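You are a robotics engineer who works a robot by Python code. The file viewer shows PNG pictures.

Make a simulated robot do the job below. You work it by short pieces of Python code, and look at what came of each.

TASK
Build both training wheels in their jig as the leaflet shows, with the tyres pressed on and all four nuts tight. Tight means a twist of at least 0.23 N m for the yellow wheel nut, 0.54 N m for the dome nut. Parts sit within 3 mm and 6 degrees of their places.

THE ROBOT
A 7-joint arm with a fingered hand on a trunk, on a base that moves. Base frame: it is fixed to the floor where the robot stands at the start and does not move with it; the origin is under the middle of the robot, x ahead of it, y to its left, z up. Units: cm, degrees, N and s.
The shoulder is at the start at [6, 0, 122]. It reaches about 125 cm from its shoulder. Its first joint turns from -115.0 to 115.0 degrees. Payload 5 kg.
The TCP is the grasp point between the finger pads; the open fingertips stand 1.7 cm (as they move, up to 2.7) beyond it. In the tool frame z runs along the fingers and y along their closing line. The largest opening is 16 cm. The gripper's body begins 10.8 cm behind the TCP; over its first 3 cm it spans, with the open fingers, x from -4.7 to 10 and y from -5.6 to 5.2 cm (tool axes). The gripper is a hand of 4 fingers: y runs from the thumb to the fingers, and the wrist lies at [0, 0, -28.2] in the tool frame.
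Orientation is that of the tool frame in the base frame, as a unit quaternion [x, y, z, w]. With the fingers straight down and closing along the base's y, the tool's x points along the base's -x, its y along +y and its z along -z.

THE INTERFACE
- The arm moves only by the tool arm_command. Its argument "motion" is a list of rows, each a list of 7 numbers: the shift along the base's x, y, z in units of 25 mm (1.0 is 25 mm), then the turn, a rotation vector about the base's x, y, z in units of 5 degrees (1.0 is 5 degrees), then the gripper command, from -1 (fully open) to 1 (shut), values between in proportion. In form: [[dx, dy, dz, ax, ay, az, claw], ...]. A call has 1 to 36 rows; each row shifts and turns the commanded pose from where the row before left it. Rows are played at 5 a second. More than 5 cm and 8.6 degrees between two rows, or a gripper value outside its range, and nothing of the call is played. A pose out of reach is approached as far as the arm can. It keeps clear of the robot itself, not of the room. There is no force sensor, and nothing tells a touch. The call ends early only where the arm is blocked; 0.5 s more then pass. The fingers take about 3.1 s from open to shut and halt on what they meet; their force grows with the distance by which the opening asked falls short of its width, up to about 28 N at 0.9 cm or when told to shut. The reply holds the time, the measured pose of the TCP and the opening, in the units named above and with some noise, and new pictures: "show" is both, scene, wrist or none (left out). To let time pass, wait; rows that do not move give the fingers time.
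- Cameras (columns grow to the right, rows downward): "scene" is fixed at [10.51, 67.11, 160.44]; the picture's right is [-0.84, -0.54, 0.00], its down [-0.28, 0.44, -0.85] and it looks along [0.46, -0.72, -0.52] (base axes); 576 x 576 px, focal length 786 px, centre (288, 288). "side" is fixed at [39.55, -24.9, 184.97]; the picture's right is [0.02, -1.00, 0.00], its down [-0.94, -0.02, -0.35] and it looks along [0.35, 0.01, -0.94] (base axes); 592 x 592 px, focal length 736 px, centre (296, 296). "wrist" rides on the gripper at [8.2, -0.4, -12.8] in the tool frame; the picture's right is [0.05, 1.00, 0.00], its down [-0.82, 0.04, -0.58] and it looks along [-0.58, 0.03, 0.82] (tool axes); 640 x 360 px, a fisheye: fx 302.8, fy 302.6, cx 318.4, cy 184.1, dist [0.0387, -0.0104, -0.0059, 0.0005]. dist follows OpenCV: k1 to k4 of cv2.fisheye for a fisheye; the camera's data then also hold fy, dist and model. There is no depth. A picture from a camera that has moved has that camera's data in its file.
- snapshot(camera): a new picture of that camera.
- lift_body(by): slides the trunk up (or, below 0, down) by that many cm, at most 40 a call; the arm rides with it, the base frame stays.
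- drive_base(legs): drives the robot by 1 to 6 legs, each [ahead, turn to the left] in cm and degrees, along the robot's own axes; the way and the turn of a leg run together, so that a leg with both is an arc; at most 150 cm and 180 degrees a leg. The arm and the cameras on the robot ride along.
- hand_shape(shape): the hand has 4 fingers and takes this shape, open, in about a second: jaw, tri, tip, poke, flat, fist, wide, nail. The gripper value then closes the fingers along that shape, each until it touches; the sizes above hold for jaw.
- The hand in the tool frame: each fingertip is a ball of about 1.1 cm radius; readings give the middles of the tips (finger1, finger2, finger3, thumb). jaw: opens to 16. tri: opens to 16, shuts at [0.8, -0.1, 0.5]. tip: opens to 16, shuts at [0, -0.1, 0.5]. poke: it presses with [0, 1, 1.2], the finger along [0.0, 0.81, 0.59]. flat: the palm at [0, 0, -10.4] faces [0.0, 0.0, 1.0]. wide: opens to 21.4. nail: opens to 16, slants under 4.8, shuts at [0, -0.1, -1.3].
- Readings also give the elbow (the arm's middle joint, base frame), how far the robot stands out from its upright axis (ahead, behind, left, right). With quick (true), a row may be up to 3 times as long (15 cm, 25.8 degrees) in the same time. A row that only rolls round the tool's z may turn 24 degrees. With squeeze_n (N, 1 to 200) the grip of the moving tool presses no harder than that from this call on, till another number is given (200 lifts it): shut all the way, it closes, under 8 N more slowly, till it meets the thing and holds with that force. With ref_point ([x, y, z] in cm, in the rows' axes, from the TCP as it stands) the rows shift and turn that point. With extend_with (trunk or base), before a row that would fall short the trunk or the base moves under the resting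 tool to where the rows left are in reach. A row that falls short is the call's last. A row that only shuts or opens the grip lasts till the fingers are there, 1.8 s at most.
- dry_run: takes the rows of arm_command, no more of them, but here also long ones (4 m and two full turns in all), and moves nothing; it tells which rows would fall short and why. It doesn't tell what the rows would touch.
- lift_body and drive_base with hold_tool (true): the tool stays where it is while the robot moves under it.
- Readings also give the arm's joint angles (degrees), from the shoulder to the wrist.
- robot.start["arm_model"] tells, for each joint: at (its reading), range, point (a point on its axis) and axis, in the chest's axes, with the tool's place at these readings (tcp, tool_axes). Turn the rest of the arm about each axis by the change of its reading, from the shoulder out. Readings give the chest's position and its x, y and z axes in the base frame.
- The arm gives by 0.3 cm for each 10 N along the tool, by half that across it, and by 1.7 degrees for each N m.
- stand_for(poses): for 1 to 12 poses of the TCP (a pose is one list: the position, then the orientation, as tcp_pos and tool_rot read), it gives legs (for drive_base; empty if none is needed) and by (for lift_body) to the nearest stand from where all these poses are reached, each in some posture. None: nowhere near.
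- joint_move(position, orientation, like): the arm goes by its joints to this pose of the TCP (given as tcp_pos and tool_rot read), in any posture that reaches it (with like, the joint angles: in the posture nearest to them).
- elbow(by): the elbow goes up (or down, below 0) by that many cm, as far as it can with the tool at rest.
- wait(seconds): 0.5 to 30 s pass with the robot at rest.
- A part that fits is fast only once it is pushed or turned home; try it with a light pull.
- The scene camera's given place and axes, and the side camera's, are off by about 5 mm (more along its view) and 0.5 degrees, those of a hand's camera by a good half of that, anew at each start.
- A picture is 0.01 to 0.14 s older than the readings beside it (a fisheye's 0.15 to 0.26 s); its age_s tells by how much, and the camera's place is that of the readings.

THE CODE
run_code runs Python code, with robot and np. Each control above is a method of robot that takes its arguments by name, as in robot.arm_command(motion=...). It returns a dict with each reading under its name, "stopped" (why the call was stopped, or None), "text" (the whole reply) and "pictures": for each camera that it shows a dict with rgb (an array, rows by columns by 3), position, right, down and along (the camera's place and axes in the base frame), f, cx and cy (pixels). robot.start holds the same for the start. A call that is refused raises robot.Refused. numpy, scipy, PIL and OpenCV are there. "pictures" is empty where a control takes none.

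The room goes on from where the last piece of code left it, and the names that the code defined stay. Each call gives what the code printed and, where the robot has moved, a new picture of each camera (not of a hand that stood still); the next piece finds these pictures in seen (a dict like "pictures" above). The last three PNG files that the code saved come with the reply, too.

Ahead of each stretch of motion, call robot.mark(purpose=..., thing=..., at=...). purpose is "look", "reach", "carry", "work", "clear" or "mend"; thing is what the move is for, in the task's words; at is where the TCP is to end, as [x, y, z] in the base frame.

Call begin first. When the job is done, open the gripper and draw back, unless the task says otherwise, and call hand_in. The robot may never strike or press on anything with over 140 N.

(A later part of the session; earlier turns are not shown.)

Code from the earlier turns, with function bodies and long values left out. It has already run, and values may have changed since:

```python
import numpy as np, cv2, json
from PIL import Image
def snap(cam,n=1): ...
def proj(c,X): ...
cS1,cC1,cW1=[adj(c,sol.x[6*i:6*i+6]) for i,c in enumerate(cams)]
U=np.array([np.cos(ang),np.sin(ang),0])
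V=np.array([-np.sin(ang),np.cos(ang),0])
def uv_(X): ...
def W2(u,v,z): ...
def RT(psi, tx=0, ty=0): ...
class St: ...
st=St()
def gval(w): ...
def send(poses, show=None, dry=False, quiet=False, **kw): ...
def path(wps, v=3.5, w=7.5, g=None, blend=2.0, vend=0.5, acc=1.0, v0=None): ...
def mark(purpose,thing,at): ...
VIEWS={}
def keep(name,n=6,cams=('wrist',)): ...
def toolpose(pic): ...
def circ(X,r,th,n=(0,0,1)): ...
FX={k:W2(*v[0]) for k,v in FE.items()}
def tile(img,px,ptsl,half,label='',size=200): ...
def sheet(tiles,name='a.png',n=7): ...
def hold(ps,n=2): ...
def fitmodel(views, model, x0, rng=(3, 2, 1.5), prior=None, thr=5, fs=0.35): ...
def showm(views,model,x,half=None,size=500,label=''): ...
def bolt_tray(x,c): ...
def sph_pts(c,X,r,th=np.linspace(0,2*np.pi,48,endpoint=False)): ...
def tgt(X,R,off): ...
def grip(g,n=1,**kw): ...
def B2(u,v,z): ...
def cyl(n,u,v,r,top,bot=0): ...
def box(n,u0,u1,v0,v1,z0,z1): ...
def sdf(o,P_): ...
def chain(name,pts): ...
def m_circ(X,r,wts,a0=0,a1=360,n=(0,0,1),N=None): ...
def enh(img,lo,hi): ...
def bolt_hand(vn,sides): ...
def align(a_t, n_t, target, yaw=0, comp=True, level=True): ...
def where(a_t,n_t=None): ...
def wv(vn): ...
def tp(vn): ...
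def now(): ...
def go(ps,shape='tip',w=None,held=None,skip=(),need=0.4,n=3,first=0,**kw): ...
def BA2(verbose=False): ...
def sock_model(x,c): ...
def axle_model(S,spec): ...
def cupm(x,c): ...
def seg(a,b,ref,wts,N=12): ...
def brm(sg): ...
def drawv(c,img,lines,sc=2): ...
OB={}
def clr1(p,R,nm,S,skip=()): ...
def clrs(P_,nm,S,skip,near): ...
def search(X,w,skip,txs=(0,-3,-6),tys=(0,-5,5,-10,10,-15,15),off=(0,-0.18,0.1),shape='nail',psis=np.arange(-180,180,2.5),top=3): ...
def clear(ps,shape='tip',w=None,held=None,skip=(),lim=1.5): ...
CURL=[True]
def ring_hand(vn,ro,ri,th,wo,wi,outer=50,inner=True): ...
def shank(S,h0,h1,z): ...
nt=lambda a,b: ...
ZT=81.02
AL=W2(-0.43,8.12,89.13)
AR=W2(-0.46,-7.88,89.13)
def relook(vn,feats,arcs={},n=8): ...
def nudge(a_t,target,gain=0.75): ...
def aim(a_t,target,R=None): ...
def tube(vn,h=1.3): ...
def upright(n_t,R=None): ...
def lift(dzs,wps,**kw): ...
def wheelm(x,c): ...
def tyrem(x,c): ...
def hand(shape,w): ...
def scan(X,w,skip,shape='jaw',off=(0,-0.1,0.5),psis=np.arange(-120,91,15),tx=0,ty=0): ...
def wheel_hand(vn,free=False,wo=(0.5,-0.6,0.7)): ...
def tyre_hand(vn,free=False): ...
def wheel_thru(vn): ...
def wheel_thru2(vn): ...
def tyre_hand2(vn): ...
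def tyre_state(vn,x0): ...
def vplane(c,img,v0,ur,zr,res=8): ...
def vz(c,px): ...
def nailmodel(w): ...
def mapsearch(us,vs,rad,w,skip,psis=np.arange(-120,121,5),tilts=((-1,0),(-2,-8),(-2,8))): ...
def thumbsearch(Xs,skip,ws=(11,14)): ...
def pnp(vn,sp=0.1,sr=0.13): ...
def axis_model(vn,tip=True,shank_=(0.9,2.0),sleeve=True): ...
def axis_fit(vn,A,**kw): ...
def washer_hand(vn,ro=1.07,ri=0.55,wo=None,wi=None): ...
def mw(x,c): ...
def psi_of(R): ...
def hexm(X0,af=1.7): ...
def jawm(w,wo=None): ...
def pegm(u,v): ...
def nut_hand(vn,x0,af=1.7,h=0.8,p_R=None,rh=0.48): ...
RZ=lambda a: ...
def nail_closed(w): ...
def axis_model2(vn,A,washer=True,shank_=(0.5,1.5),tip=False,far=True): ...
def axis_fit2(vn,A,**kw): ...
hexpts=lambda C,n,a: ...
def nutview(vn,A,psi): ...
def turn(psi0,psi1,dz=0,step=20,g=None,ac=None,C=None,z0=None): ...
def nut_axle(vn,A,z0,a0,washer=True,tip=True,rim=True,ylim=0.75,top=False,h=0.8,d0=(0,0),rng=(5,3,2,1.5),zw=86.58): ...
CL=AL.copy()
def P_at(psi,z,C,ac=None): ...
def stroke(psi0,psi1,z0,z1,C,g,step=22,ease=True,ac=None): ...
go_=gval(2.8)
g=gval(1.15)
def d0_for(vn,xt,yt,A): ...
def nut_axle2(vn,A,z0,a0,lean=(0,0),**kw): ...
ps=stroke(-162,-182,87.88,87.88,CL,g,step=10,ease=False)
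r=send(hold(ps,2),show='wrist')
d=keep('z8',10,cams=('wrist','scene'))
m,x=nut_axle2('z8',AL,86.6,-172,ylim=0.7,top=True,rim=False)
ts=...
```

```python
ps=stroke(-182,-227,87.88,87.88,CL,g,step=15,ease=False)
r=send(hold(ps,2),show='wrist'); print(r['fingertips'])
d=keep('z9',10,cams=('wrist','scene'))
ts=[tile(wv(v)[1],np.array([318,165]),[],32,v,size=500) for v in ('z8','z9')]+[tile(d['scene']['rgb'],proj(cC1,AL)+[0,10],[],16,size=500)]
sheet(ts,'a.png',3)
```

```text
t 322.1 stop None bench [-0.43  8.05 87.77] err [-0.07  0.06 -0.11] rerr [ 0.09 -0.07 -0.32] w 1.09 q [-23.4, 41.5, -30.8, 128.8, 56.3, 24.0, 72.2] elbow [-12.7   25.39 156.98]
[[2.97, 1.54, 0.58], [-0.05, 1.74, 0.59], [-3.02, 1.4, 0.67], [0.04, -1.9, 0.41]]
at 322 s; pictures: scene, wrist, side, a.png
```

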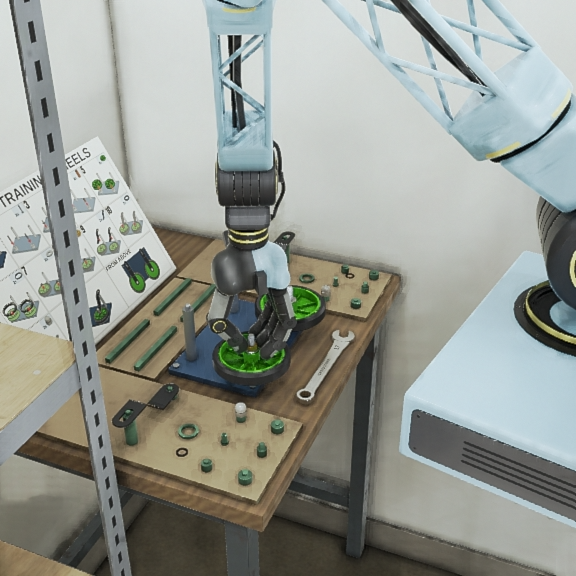

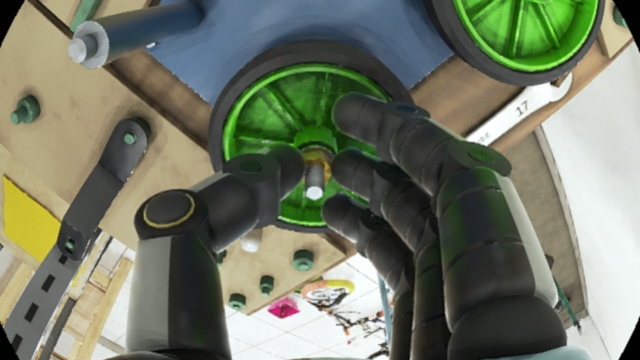

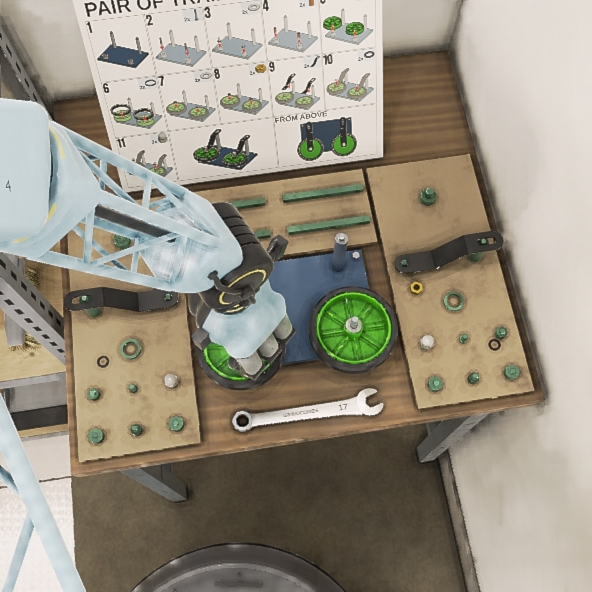

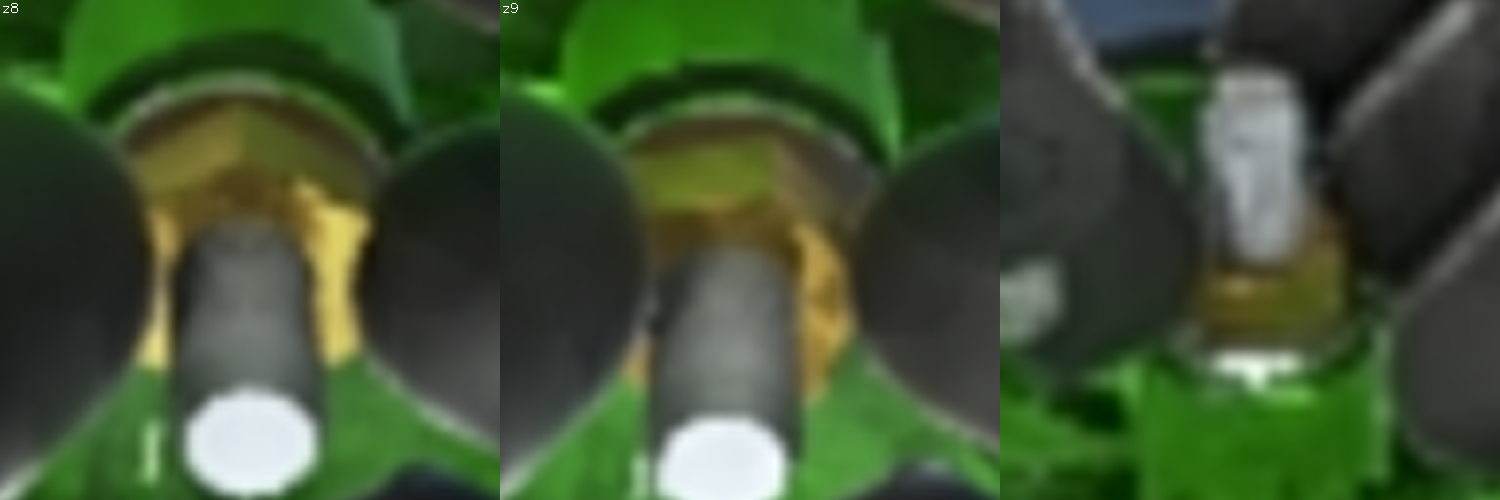

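```python
cyl('nutL',-0.43,8.12,1.09,87.4); OB['nutL']=('c',uv_(AL*[1,1,0]+[0,0,87.4]),1.09,0.0)
X=FX['Rnut']*[1,1,0]+[0,0,ZT]
CURL[0]=False
res=[]
for psi in np.arange(160,183,2.5):
    best=[]
    for tx in (0,-2,-4):
        for ty in (0,4,8,12):
            R=RT(psi,tx,ty); c=[]
            for w in (2.3,1.2):
                nm,S=hand('nail',w); c.append(clr1(tgt(X,R,(0,-0.1,-0.2)),R,nm,S,('Rnut',))[0])
            best.append((min(c),tx,ty))
    best.sort(key=lambda a:-a[0][0]); print(psi,best[:3],[b for b in best if b[1]==-2 and b[2] in(0,4)])
CURL[0]=True
for n in ('brLoR','brEndR','brHiR','brHiEndR','brPostR'): print(n,OB[n])
```

```text
160.0 [((0.2, 'brLoR', 'thumb'), -4, 0), ((-0.03, 'pegDR', 'idle'), -4, 4), ((-0.06, 'pegDR', 'idle'), -2, 0)] [((-0.06, 'pegDR', 'idle'), -2, 0), ((-0.24, 'pegDR', 'idle'), -2, 4)]
162.5 [((0.38, 'pegDR', 'idle'), -4, 4), ((0.32, 'brLoR', 'thumb'), -2, 0), ((0.32, 'brLoR', 'thumb'), -4, 0)] [((0.32, 'brLoR', 'thumb'), -2, 0), ((0.25, 'pegDR', 'idle'), -2, 4)]
165.0 [((0.5, 'brLoR', 'thumb'), -4, 4), ((0.44, 'cupR', 'f2'), -2, 4), ((0.41, 'brHiR', 'idle'), -4, 0)] [((0.44, 'cupR', 'f2'), -2, 4), ((0.39, 'brHiR', 'idle'), -2, 0)]
167.5 [((0.33, 'trayR', 'idle'), 0, 4), ((0.31, 'asmR', 'thumb'), -2, 4), ((0.23, 'asmR', 'thumb'), -4, 4)] [((0.31, 'asmR', 'thumb'), -2, 4), ((0.01, 'brHiR', 'idle'), -2, 0)]
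170.0 [((0.03, 'brHiR', 'idle'), 0, 4), ((0.03, 'asmR', 'thumb'), -2, 4), ((-0.06, 'asmR', 'thumb'), -4, 4)] [((0.03, 'asmR', 'thumb'), -2, 4), ((-0.37, 'brHiR', 'idle'), -2, 0)]
172.5 [((-0.34, 'brHiR', 'idle'), -2, 4), ((-0.35, 'asmR', 'thumb'), -4, 4), ((-0.37, 'brHiR', 'idle'), 0, 4)] [((-0.34, 'brHiR', 'idle'), -2, 4), ((-0.75, 'brHiR', 'idle'), -2, 0)]
175.0 [((-0.61, 'asmR', 'thumb'), 0, 8), ((-0.71, 'brHiR', 'idle'), -4, 4), ((-0.74, 'brHiR', 'idle'), -2, 4)] [((-0.74, 'brHiR', 'idle'), -2, 4), ((-1.12, 'brHiR', 'idle'), -2, 0)]
177.5 [((-0.83, 'asmR', 'thumb'), 0, 8), ((-0.99, 'asmR', 'thumb'), -2, 8), ((-1.12, 'asmR', 'thumb'), 0, 12)] [((-1.14, 'brHiR', 'idle'), -2, 4), ((-1.34, 'brHiR', 'idle'), -2, 0)]
180.0 [((-1.2, 'brHiR', 'idle'), 0, 8), ((-1.2, 'brHiR', 'idle'), -2, 8), ((-1.22, 'brHiR', 'idle'), 0, 4)] [((-1.3, 'brHiR', 'idle'), -2, 4), ((-1.34, 'brHiR', 'idle'), -2, 0)]
182.5 [((-1.35, 'asmR', 'thumb'), -2, 8), ((-1.39, 'brHiR', 'idle'), 0, 8), ((-1.43, 'asmR', 'thumb'), -4, 8)] [((-1.48, 'brPostR', 'idle'), -2, 4), ((-1.76, 'brPostR', 'idle'), -2, 0)]
brLoR ('b', array([  7.73, -22.27,  80.  ]), array([ 10.8 , -16.88,  82.55]))
brEndR ('c', array([  9.26, -17.7 ,  82.55]), 1.53, np.float64(0.0))
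brHiR ('b', array([  7.73, -31.07,  86.2 ]), array([ 10.8 , -26.07,  86.6 ]))
brHiEndR ('c', array([  9.26, -30.48,  86.6 ]), 1.53, np.float64(86.2))
brPostR ('c', array([  9.28, -28.93,  86.8 ]), 1.0, np.float64(0.0))
at 322 s; pictures: none, as the robot has not moved
```

```python
mark('clear','yellow wheel nut',W2(-0.4,6,92.6))
p0=st.p; g=gval(3.0)
ps=[(p0,st.R,g)]; st_g=st.g; st.g=g
ps+=lift([0.7,2.0],[(W2(-0.36,7.9,91.6),RT(-223)),(W2(0.0,5.5,93.0),RT(-218))],v=2.5,w=5,blend=1.0,vend=1.0); st.g=st_g
print(clear(ps,'jaw',w=3.0,skip=('nutL','hubL','asmL'))[:4])
r=send(ps)
r=robot.hand_shape(shape='nail'); st.last=r; st.g=-1
R3=RT(-194.5,-2.5,3); X=FX['Rnut']*[1,1,0]+[0,0,ZT]
pgn=aim([-0.1,-0.22,-0.38],X,R3); up=R3.apply([0,0,-1.])
mark('reach','yellow wheel nut',pgn)
ps=path([(W2(2.5,-8,94),RT(-205,-1,1)),(W2(4.7,-18.2,92),R3),(pgn+up*6,R3),(pgn+up*2.2,R3)],v=2.4,w=4,g=gval(2.3),blend=1.5,vend=0.4)
for i,(p,R,g) in enumerate(ps):
    w=max(2.3,16-0.9*i); nm,S=hand('nail' if w<4.8 else 'tip',w); print(i,round(w,1),uv_(p),clr1(p,R,nm,S)[:2])
print(send(ps,dry=True))
```

```text
[((0.97, 'f2', 0), 'axleL')]
t 324.4 stop None bench [ 0.01  5.34 92.91] err [ 0.04 -0.16 -0.09] rerr [-0.25 -0.06  0.28] w 2.99 q [-24.8, 36.9, -35.9, 127.9, 46.5, 28.7, 69.3] elbow [-15.42  25.05 159.94]
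0 16.0 [ 0.18  4.52 93.07] [(3.98, 'postL', 'thumb'), (4.35, 'axleR', 'idle')]
1 15.1 [ 0.54  2.56 93.22] [(3.13, 'postL', 'thumb'), (3.58, 'pinL', 'thumb')]
2 14.2 [ 0.98  0.2  93.39] [(3.08, 'postL', 'thumb'), (3.41, 'pinL', 'thumb')]
3 13.3 [ 1.42 -2.15 93.57] [(3.2, 'axleR', 'f2'), (4.04, 'postL', 'thumb')]
4 12.4 [ 1.85 -4.5  93.74] [(3.84, 'axleR', 'f2'), (5.64, 'postL', 'thumb')]
5 11.5 [ 2.29 -6.86 93.91] [(5.21, 'axleR', 'f2'), (6.31, 'asmR', 'f2')]
6 10.6 [ 2.76 -9.18 93.76] [(4.94, 'postR', 'thumb'), (5.4, 'pinR', 'thumb')]
7 9.7 [  3.25 -11.49  93.32] [(3.38, 'postR', 'thumb'), (3.87, 'pinR', 'thumb')]
8 8.8 [  3.75 -13.79  92.86] [(2.8, 'postR', 'thumb'), (3.24, 'pinR', 'thumb')]
9 7.9 [  4.25 -16.1   92.41] [(3.27, 'postR', 'thumb'), (3.4, 'wall', 'idle')]
10 7.0 [  4.69 -17.94  91.53] [(1.54, 'wall', 'idle'), (4.05, 'postR', 'thumb')]
11 6.1 [  4.96 -18.47  89.42] [(1.02, 'wall', 'idle'), (2.77, 'asmR', 'thumb')]
12 5.2 [  5.18 -18.71  87.04] [(0.78, 'wall', 'idle'), (1.65, 'brHiEndR', 'idle')]
13 4.3 [  5.31 -18.87  84.7 ] [(0.61, 'wall', 'idle'), (1.29, 'asmR', 'thumb')]
14 3.4 [  5.37 -18.95  83.21] [(0.53, 'wall', 'idle'), (1.13, 'asmR', 'thumb')]
15 2.5 [  5.38 -18.97  82.83] [(0.51, 'wall', 'idle'), (1.05, 'brLoR', 'thumb')]
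every row is in reach
fingertips at the last pose, as now bent (base frame): [[82.0, -54.0, 84.1], [79.3, -51.1, 82.4], [76.0, -54.0, 84.1], [80.9, -33.3, 81.7]]
at 325 s; pictures: scene, wrist, side
```

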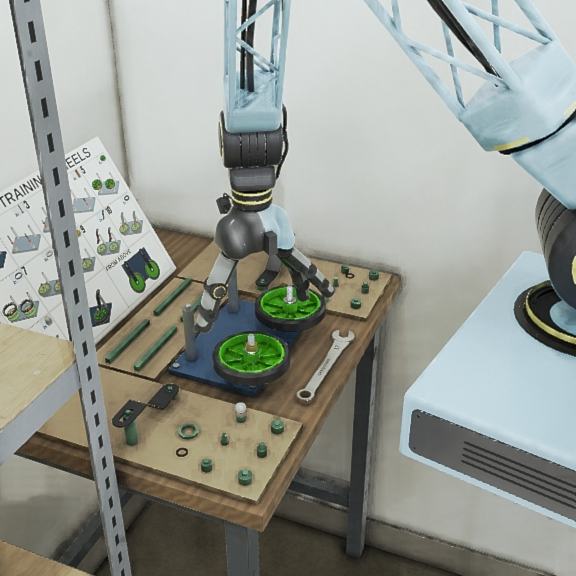

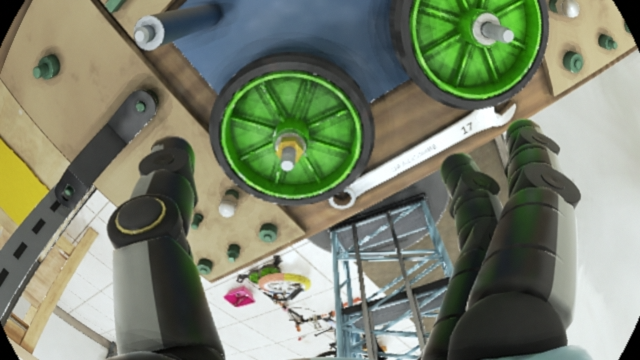

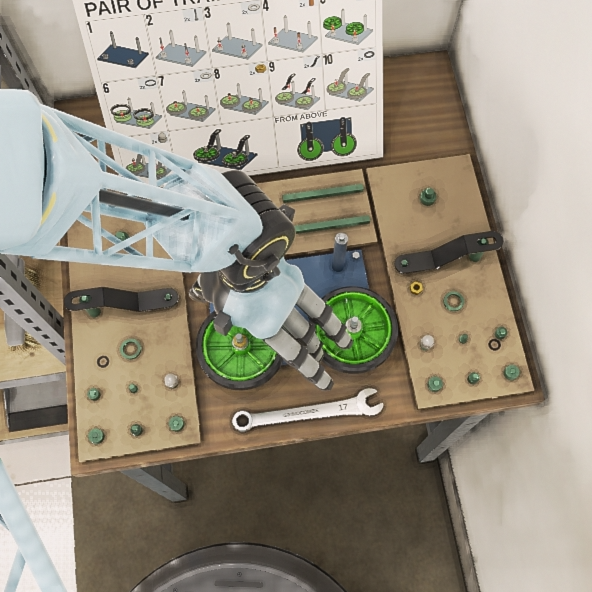

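```python
keep('z10',10,cams=('wrist','scene','side'))
ps=path([(W2(2.5,-8,94),RT(-205,-1,1)),(W2(4.7,-18.2,92),R3),(pgn+up*6.5,R3),(pgn+up*3.8,R3)],v=2.3,w=4,g=gval(2.3),blend=1.5,vend=0.4)
r=send(hold(ps,3),show='wrist'); print(len(ps),r['fingertips'],r["joints allow a turn about the tool's z of"])
d=keep('a1',10); m2=hexm(FX['Rnut'])
xl=fitmodel([wv('a1')],m2,[0,0,0,0,0],prior=[.4,.4,30,.01,.03],rng=(5,2.5,1.5,1))
p,R=tp('a1'); print('nut top in tool',R.inv().apply(FX['Rnut']+xl[0]*U+xl[1]*V-p))
sheet(showm([wv('a1')],m2,xl,size=600,half=50),'a.png')
Image.fromarray(d['wrist']['rgb']).resize((1280,720),Image.LANCZOS).save('b.png')
```

```text
t 329.4 stop None bench [  5.14 -18.88  84.38] err [-0.18 -0.02 -0.05] rerr [-0.32  0.22  0.06] w 2.4 q [4.5, 51.8, -26.2, 105.9, 42.5, 28.0, 34.6] elbow [ -8.04   6.9  149.7 ]
16 [[2.99, 11.69, -0.89], [-0.01, 2.22, -1.12], [-3.0, 12.6, -1.55], [-0.04, -2.49, -1.41]] [160.0, -290.0]
fit n 30 mad 0.12 inl 1.00 x [-0.039, 0.042, -1.019, 0.0, 0.013] sd [0.011, 0.008, 1.693, 0.013, 0.012]
nut top in tool [ 0.09 -0.3   2.5 ]
at 329 s; pictures: scene, wrist, side, a.png, b.png
```

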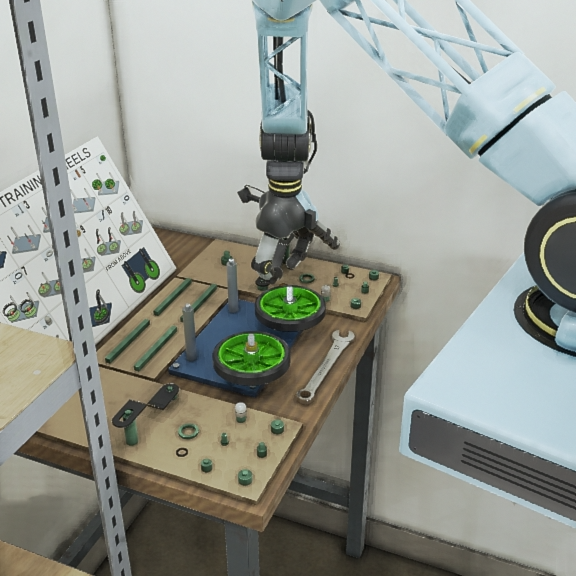

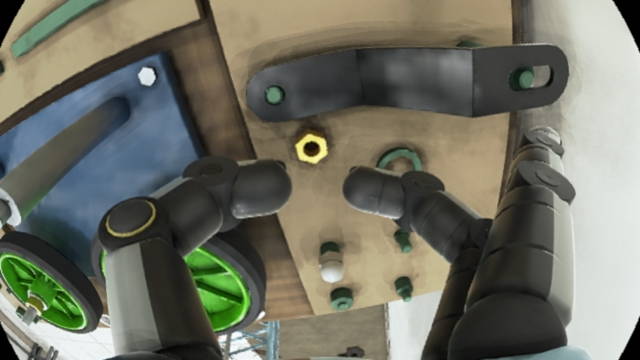

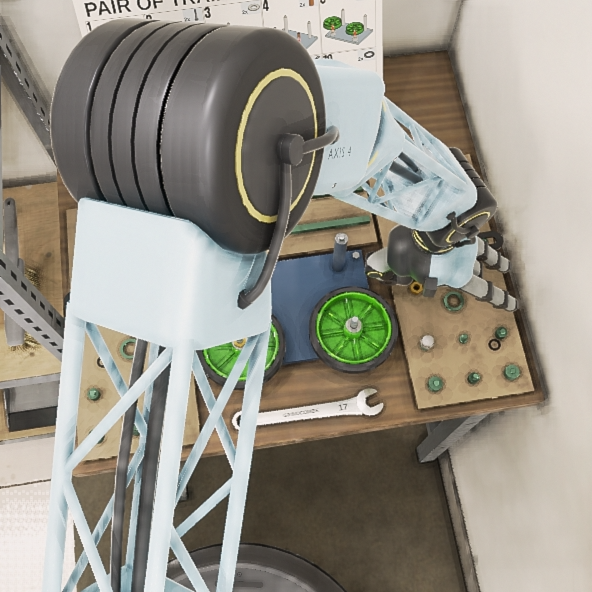

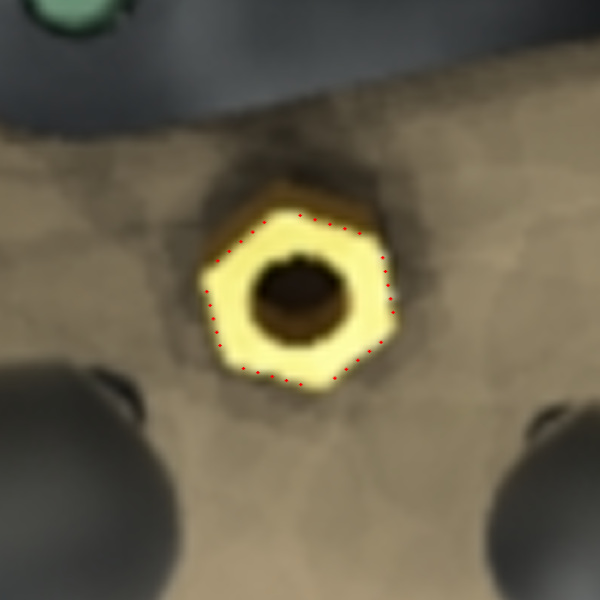

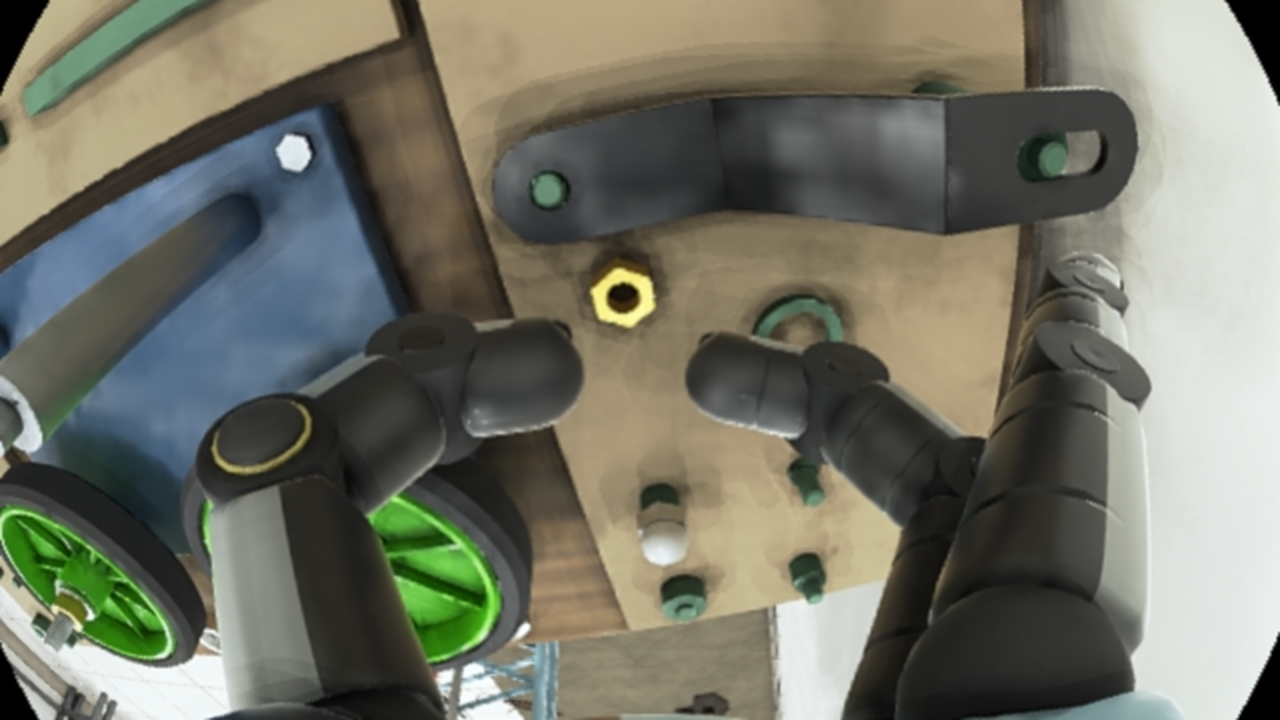

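```python
sd=snap('side',10)['rgb']; p,R=tp('a1')
ft=np.array(st.last['fingertips']); F=p+R.apply(ft); print(uv_(F))
print(OB['wall'])
wl=np.array([W2(u,-34.1,z) for z in (80.35,) for u in np.arange(-12,20,0.5)]); wl2=np.array([W2(u,-34.1,F[0,2]) for u in np.arange(-12,20,0.5)])
th=np.linspace(0,6.28,20)
ts=[tile(sd,np.array([500,275]),[proj(cS1,wl),proj(cS1,wl2),proj(cS1,circ(F[0],1.1,th)),proj(cS1,circ(F[2],1.1,th))],50,size=700)]
c,im=wv('a1'); ts+=[tile(im,np.array([540,150]),[proj(c,wl),proj(c,wl2),proj(c,circ(F[0],1.1,th))],70,size=700)]
sheet(ts,'a.png')
for vn in VIEWS:
    rr=VIEWS[vn].get('r',{})
    if rr.get('shape') in('nail','tip') and 'fingertips' in rr: f=rr['fingertips']; print(vn,rr['shape'],rr['width'],f[0][1:],f[2][1:],end=' | ')
```

```text
[[  5.06 -30.87  85.99]
 [  4.53 -20.95  85.61]
 [ -0.98 -30.22  86.4 ]
 [  5.67 -16.38  85.66]]
('b', array([-200.,  -60.,    0.]), array([ 60. , -34.1, 300. ]))
h1 tip 3.94 [12.5, -1.46] [12.46, -1.53] | h2 tip 3.95 [12.5, -1.46] [12.46, -1.53] | b1 tip 2.84 [12.19, -1.3] [12.18, -1.33] | b2 tip 2.84 [12.25, -1.28] [12.27, -1.42] | b3 tip 0.66 [11.29, -0.5] [11.26, -0.47] | b4 tip 0.62 [9.88, 0.36] [9.9, 0.28] | b5 tip 0.62 [9.88, 0.36] [9.9, 0.28] | b6 tip 0.63 [9.88, 0.36] [9.9, 0.28] | l1 tip 2.83 [12.31, -1.52] [12.58, -1.53] | l2 tip 0.56 [9.99, 0.32] [10.01, 0.21] | l3 tip 0.55 [10.0, 0.22] [9.96, 0.26] | l4 tip 2.72 [12.57, -1.5] [12.52, -1.51] | n0 nail 15.95 [12.57, -1.5] [12.52, -1.51] | n1 nail 3.44 [12.57, -1.5] [12.52, -1.51] | n2 nail 2.33 [12.1, -1.23] [12.1, -1.22] | n3 nail 2.33 [12.27, -1.35] [11.93, -1.02] | n4 nail 2.39 [12.2, -1.32] [11.93, -1.02] | n5 nail 1.44 [11.63, -0.68] [11.41, -0.66] | n6 nail 1.3 [10.47, 0.03] [9.97, 0.21] | n7 nail 1.3 [10.47, 0.03] [9.97, 0.21] | n8 nail 1.3 [10.47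, 0.03] [9.97, 0.21] | n9 nail 1.3 [10.47, 0.03] [9.97, 0.21] | n10 nail 2.76 [12.49, -1.49] [12.39, -1.42] | r1 nail 2.77 [12.48, -1.52] [12.54, -1.5] | r2 nail 2.39 [12.3, -1.36] [12.23, -1.33] | r3 nail 1.31 [10.77, -0.28] [11.26, -0.43] | r4 nail 1.3 [10.14, 0.22] [10.16, 0.2] | r5 nail 1.3 [10.14, 0.22] [10.16, 0.2] | r6 nail 1.3 [10.14, 0.22] [10.16, 0.2] | r7 nail 2.84 [12.37, -1.35] [12.4, -1.53] | s1 nail 2.84 [12.31, -1.29] [12.4, -1.53] | s2 nail 0.92 [10.78, -0.25] [10.89, -0.17] | s3 nail 0.87 [9.41, 0.53] [10.79, -0.1] | s4 nail 0.87 [9.41, 0.53] [10.79, -0.1] | s5 nail 0.87 [9.41, 0.53] [10.79, -0.1] | s6 nail 0.86 [9.41, 0.53] [10.79, -0.1] | s7 nail 2.73 [12.11, -1.19] [12.41, -1.4] | s8 nail 2.73 [12.46, -1.41] [12.47, -1.46] | s9 nail 0.98 [9.54, 0.52] [9.83, 0.37] | s10 nail 0.98 [9.54, 0.52] [9.46, 0.48] | s11 nail 2.91 [12.5, -1.48] [12.26, -1.34] | v5 nail 2.2 [12.47, -1.51] [12.08, -1.1] | v6 nail 2.28 [12.47, -1.51] [12.08, -1.1] | v7 nail 1.42 [10.83, -0.2] [11.43, -0.54] | v8 nail 1.41 [9.98, 0.21] [10.38, 0.03] | v9 nail 1.41 [9.98, 0.21] [10.38, 0.03] | v10 nail 1.41 [9.98, 0.21] [10.38, 0.03] | v11 nail 1.39 [9.98, 0.21] [10.38, 0.03] | v12 nail 2.75 [12.43, -1.51] [12.18, -1.12] | x1 nail 2.19 [12.43, -1.51] [12.52, -1.5] | x2 nail 2.25 [12.43, -1.51] [12.52, -1.5] | x3 nail 1.55 [12.29, -1.32] [12.36, -1.29] | x4 nail 1.36 [10.9, -0.3] [10.95, -0.34] | x5 nail 1.3 [10.9, -0.3] [10.95, -0.34] | x6 nail 1.3 [10.9, -0.3] [10.95, -0.34] | x7 nail 1.41 [10.99, -0.36] [11.01, -0.37] | x8 nail 2.77 [12.38, -1.52] [12.18, -1.2] | y11 nail 2.08 [12.52, -1.55] [12.41, -1.5] | y12 nail 1.27 [10.39, -0.04] [10.18, 0.07] | y13 nail 1.1 [10.02, 0.26] [10.07, 0.22] | y14 nail 1.1 [10.02, 0.26] [10.07, 0.22] | y15 nail 1.1 [10.02, 0.26] [10.07, 0.22] | y16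 nail 1.1 [10.02, 0.26] [10.07, 0.22] | y17 nail 1.1 [10.02, 0.26] [10.07, 0.22] | y18 nail 1.1 [10.02, 0.26] [10.07, 0.22] | y19 nail 1.06 [10.02, 0.26] [10.07, 0.22] | y20 nail 1.1 [10.02, 0.26] [10.07, 0.22] | y21 nail 1.16 [10.02, 0.26] [10.07, 0.22] | z10 nail 15.99 [11.53, -0.73] [12.07, -1.07] | a1 nail 2.4 [11.69, -0.89] [12.6, -1.55] |
at 329 s; pictures: a.png
```

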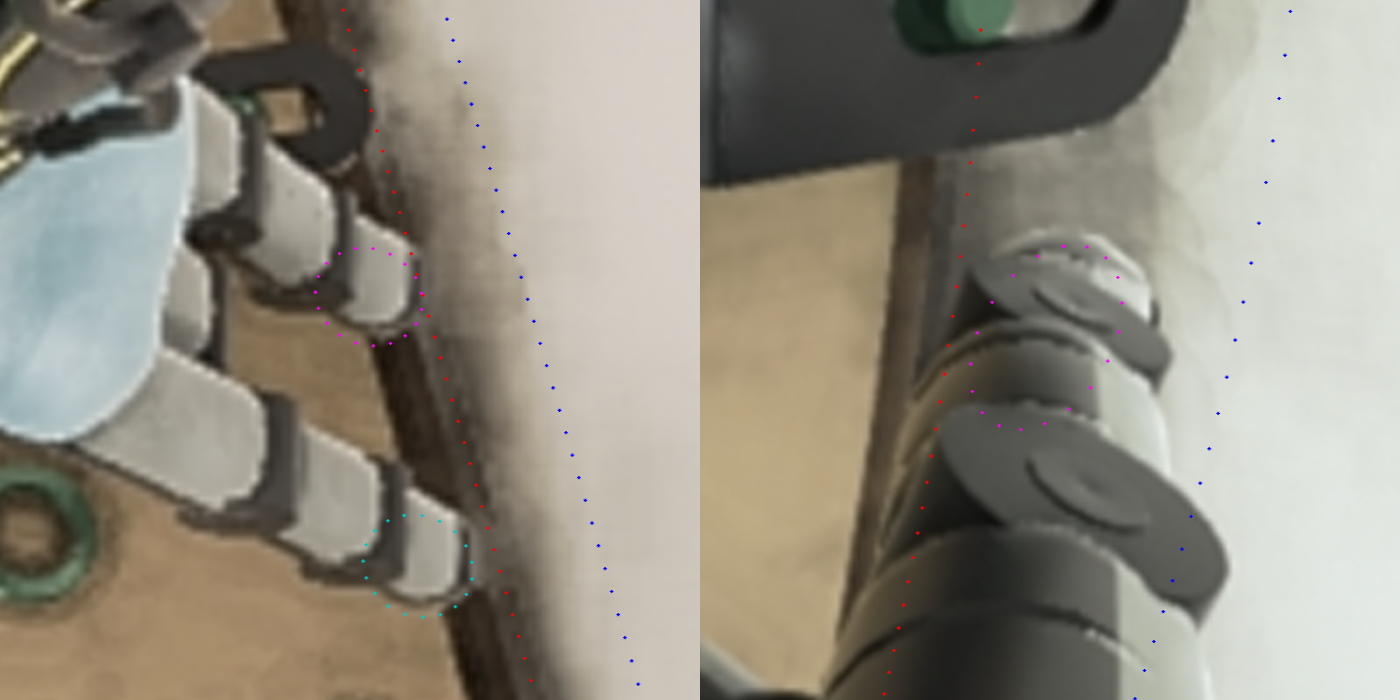

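```python
pg5=pgn+R3.apply([0.06,-0.15,0]); pg5[2]=80.68
ps=[(pg5+up*h,R3,st.g) for h in (2.9,1.8,0.8,0.25,0.0)]
CURL[0]=False
r=go(ps,'nail',skip=('Rnut',),need=0.15,n=2); print(r['fingertips'])
CURL[0]=True
d=keep('a2',8)
xl=fitmodel([wv('a2')],m2,[0,0,0,0,0],prior=[.4,.4,30,.01,.03],rng=(4,2.5,1.5,1))
p,R=tp('a2'); print('nut top in tool',R.inv().apply(FX['Rnut']+xl[0]*U+xl[1]*V-p))
sheet(showm([wv('a2')],m2,xl,size=700,half=55),'a.png')
```

```text
5 rows [((0.3, 'thumb', 4), 'trayR'), ((0.35, 'thumb', 4), 'brLoR'), ((0.42, 'f2', 4), 'cupR'), ((0.47, 'idle', 4), 'brHiR'), ((0.55, 'thumb', 4), 'brEndR')]
t 330.9 stop None bench [  5.52 -18.82  80.84] err [-0.07  0.14  0.16] rerr [0.   0.03 0.23] w 2.45 q [6.5, 55.0, -23.4, 104.6, 44.1, 25.5, 33.3] elbow [ -7.31   4.99 147.22]
[[3.01, 12.13, -1.24], [-0.01, 2.22, -1.12], [-3.0, 12.6, -1.55], [-0.02, -2.43, -1.53]]
fit n 30 mad 0.14 inl 0.97 x [0.084, 0.024, 0.537, 0.0, 0.012] sd [0.011, 0.008, 1.419, 0.013, 0.01]
nut top in tool [ 0.04  0.   -1.03]
at 331 s; pictures: scene, wrist, side, a.png
```

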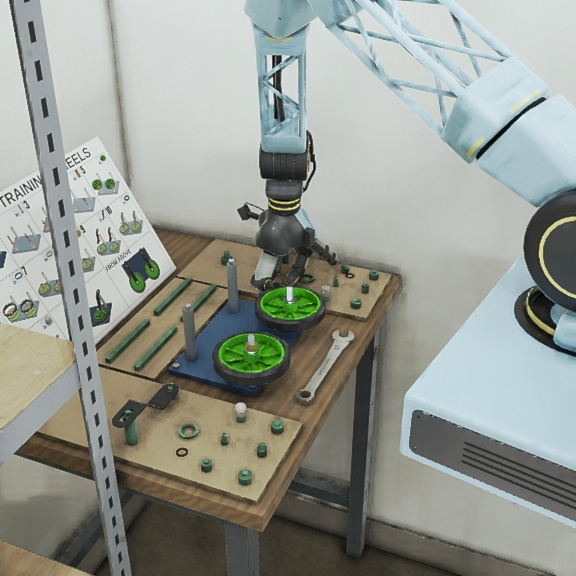

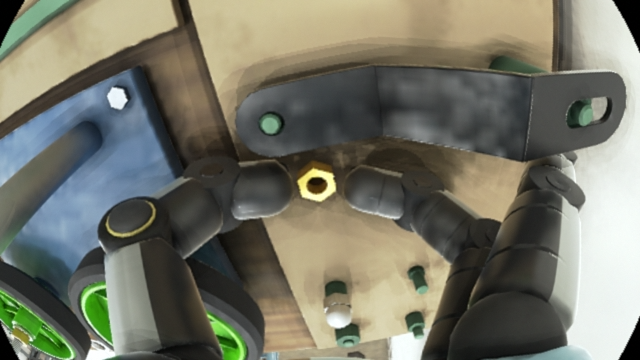

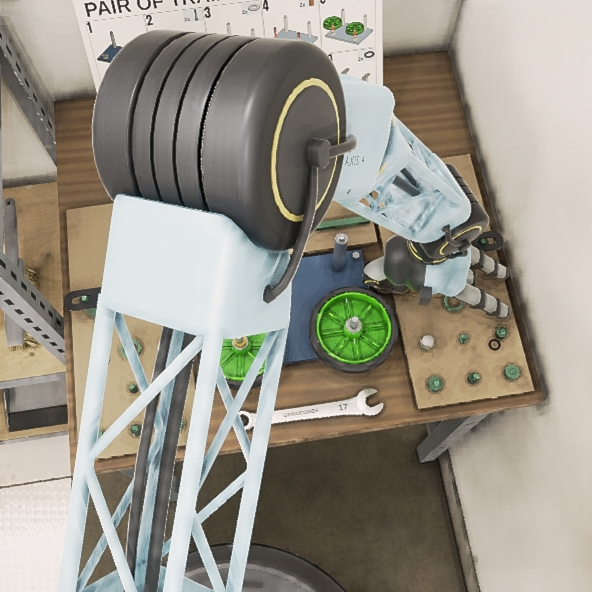

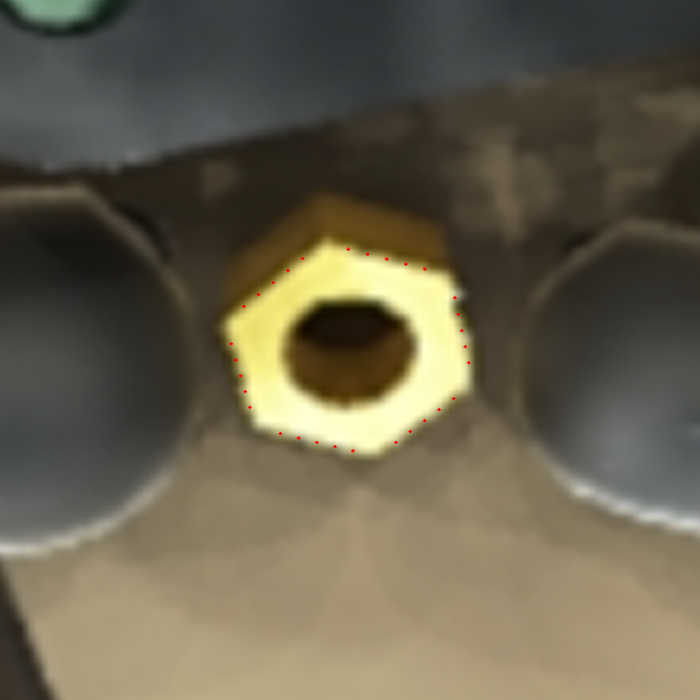

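```python
r=grip(1.0,6,squeeze_n=5); print(r['fingertips'])
d=keep('a3',8)
sheet([tile(VIEWS[v]['wrist']['rgb'],np.array([316,180]),[],45,v,size=650) for v in ('a2','a3')],'a.png')
```

```text
t 333.2 stop None bench [  5.52 -19.18  80.68] err [-0.01 -0.22 -0.  ] rerr [-1.13 -0.06  0.2 ] w 1.32 q [5.8, 55.0, -24.0, 104.8, 43.9, 24.8, 33.8] elbow [ -7.15   5.51 147.35]
[[2.95, 10.74, -0.13], [-0.06, 1.43, -1.27], [-3.0, 11.11, -0.42], [0.0, -2.0, -1.54]]
at 333 s; pictures: scene, wrist, side, a.png
```

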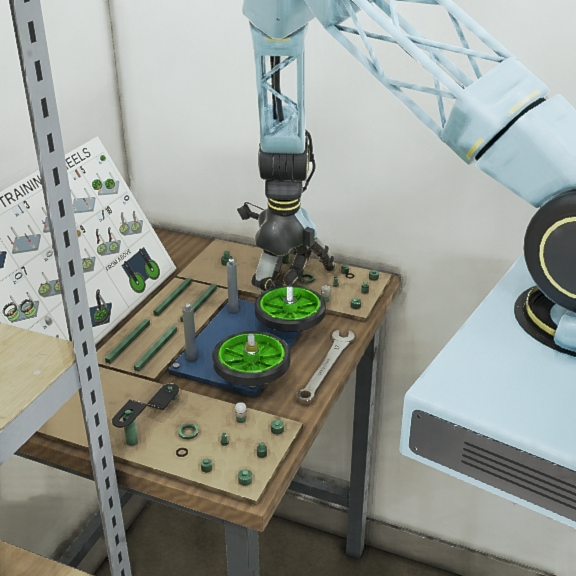

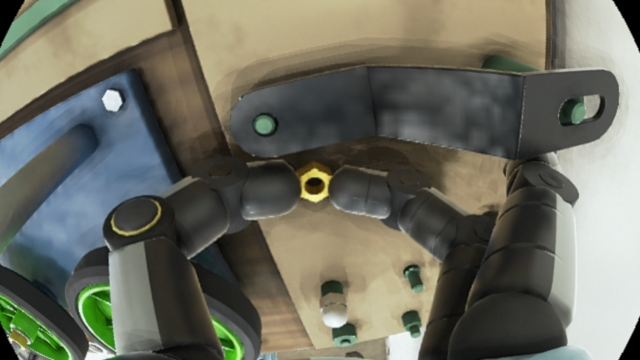

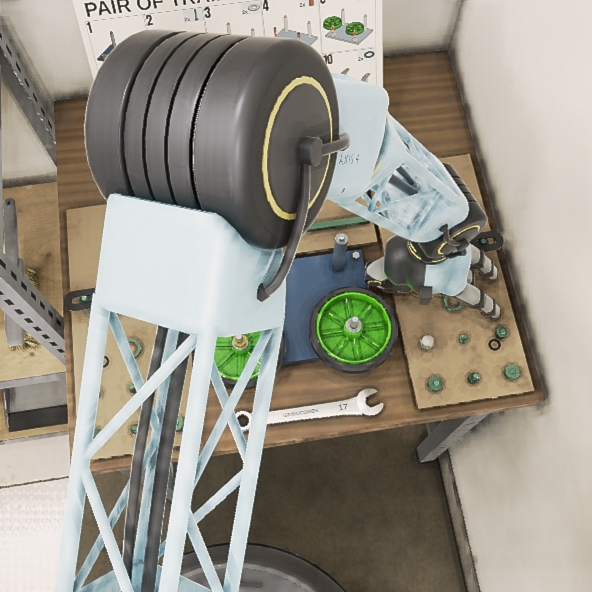

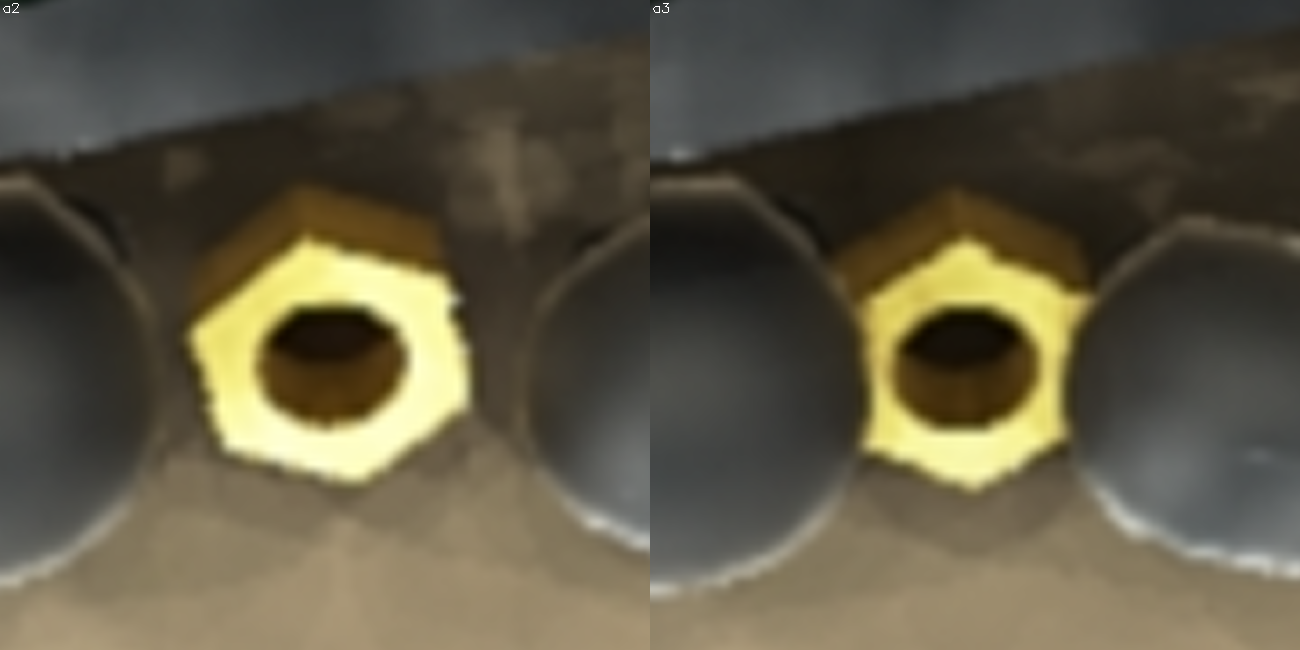

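```python
mark('carry','yellow wheel nut',AR+[0,0,-2.0])
p0=st.p
ps=[(p0+np.array([0,0,dz])-0.05*dz*U,R3,st.g) for dz in (0.8,1.6,2.4,3.2)]
r=send(hold(ps,2),show='wrist'); print(r['fingertips'])
d=keep('a4',10); OB.pop('Rnut',None)
ts=[]
for vn,x0 in (('a3',[0.0,-0.1,-1.0,0,3,3]),('a4',[0.0,-0.15,-0.8,0,3,0])):
    mh=nut_hand(vn,x0); xn=fitmodel([wv(vn)],mh,x0,prior=[.2,.2,.06,10,10,15],rng=(3,2,1.5,1),thr=3)
    ts+=showm([wv(vn)],mh,xn,size=500,half=30); print(tp(vn)[1].inv().apply([0,0,1.]))
sheet(ts+[tile(d['wrist']['rgb'],np.array([316,180]),[],30,size=500)],'a.png')
```

```text
t 334.6 stop None bench [  5.36 -18.9   83.74] err [-0.05  0.06 -0.14] rerr [-0.1  -0.06  0.08] w 0.89 q [5.3, 52.2, -25.2, 105.7, 42.6, 27.5, 34.4] elbow [ -8.19   6.34 149.54]
[[2.91, 10.02, 0.17], [0.0, 1.43, -1.06], [-2.99, 9.95, 0.19], [0.01, -1.85, -1.5]]
fit n 57 mad 0.15 inl 1.00 x [-0.004, -0.107, -1.003, 5.482, 5.766, 3.018] sd [0.034, 0.008, 0.05, 1.833, 0.88, 1.574]
[ 0.05  0.06 -1.  ]
fit n 53 mad 0.17 inl 0.92 x [-0.07, -0.073, -0.45, 1.678, 6.575, 5.241] sd [0.047, 0.009, 0.072, 1.929, 0.934, 1.629]
[ 0.05  0.05 -1.  ]
at 335 s; pictures: scene, wrist, side, a.png
```

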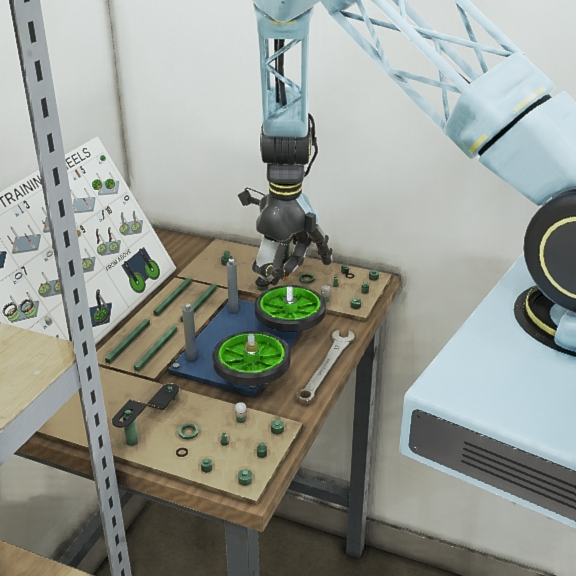

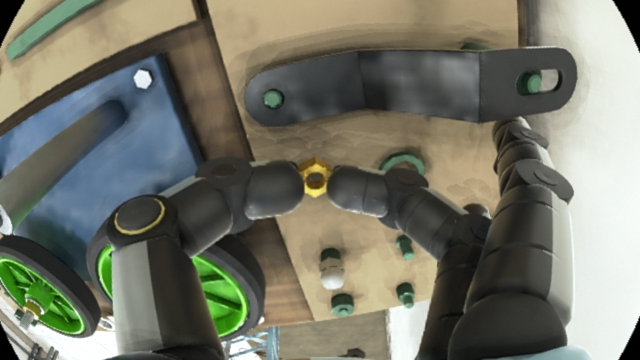

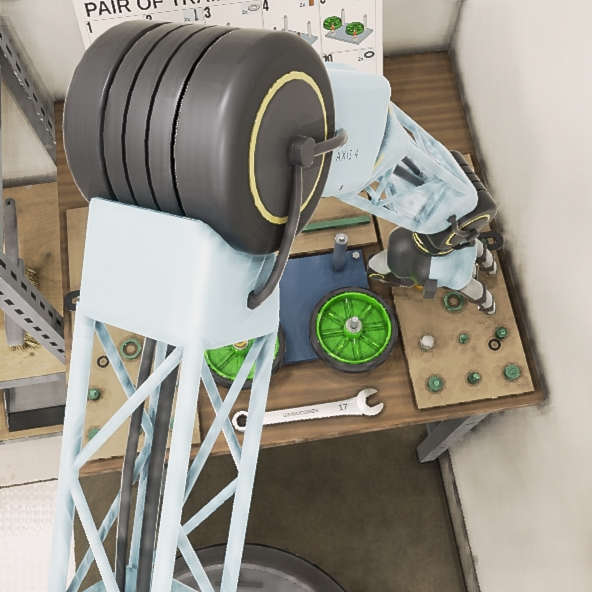

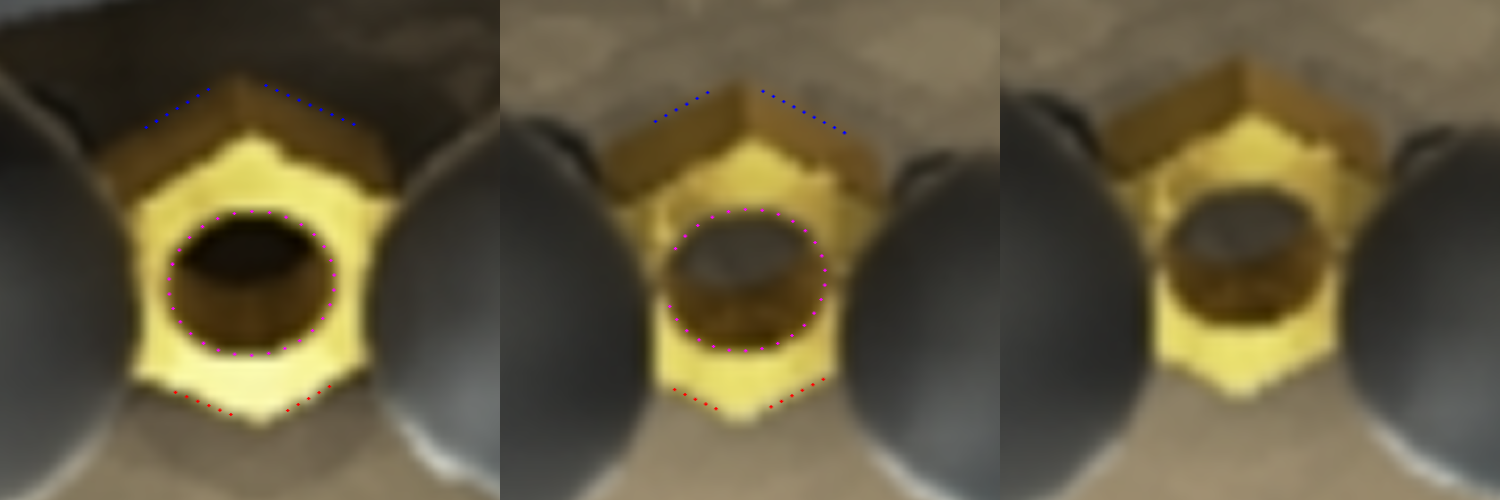

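```python
nn=nt(3.7,5.3); atop=np.array([0.0,-0.075,-0.56]); abot=atop-0.8*nn; print(abot)
Rs=upright(nn,RT(-178)); ph=aim(abot+[-0.1,-0.13,0],AR+[0,0,0.5],Rs)
ps=path([(st.p+[0,0,6.3]-0.5*U,R3),(W2(3.0,-14.5,92.3),RT(-186,-4,3.3)),(ph+[0,0,1.9],Rs),(ph,Rs)],v=2.5,w=5,blend=1.6,vend=0.4,v0=0.5)
heldn=np.array([[0,-0.1,-0.15,1.05]])
r=go(ps,'nail',w=0.9,held=heldn,skip=('axleR',),need=0.5); print(r['fingertips'],r["joints allow a turn about the tool's z of"])
d=keep('a5',10,cams=('wrist','scene'))
m,x=axis_fit2('a5',AR,far=False)
x0=[-0.07,-0.07,-0.45,1,6,5]
mh=nut_hand('a5',x0); xn=fitmodel([wv('a5')],mh,x0,prior=[.2,.2,.06,10,10,15],rng=(2,1.5,1),thr=3)
print(where(abot,nn),uv_(AR))
nutview('a5',AR,-178)
sheet(showm([wv('a5')],mh,xn,half=30)+showm([wv('a5')],m,x),'b.png',3)
```

```text
[-0.05 -0.15  0.23]
10 rows [((0.71, 'idle', 0), 'brHiR'), ((0.92, 'idle', 1), 'wall'), ((1.08, 'idle', 0), 'brHiEndR'), ((1.26, 'idle', 0), 'brPostR')]
t 337.3 stop None bench [-0.52 -8.21 89.87] err [-0.18 -0.08 -0.01] rerr [-0.01  0.28 -0.03] w 0.89 q [-0.7, 38.4, -22.5, 124.4, 39.2, 17.3, 23.4] elbow [-14.47  12.12 158.7 ]
[[2.91, 10.02, 0.17], [0.0, 1.43, -1.06], [-2.99, 9.95, 0.19], [0.01, -1.85, -1.5]] [180.0, -290.0]
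fit n 64 mad 0.20 inl 0.91 x [-0.087, -0.712, 3.49, 0.001, 0.007, 0.047, -0.009] sd [0.042, 0.013, 0.096, 0.038, 0.016, 0.047, 0.016]
true-cmd u,v,z [-0.24 -0.11  0.04]
fit n 53 mad 0.22 inl 0.94 x [-0.077, -0.074, -0.438, 0.529, 6.321, 6.478] sd [0.036, 0.01, 0.055, 1.792, 1.216, 1.686]
part at [-0.61 -8.15 89.67] lean u,v deg [ 0.28 -0.04]
[-0.61 -8.15 89.67] [-0.46 -7.88 89.13]
at 337 s; pictures: scene, wrist, side, a.png, b.png
```

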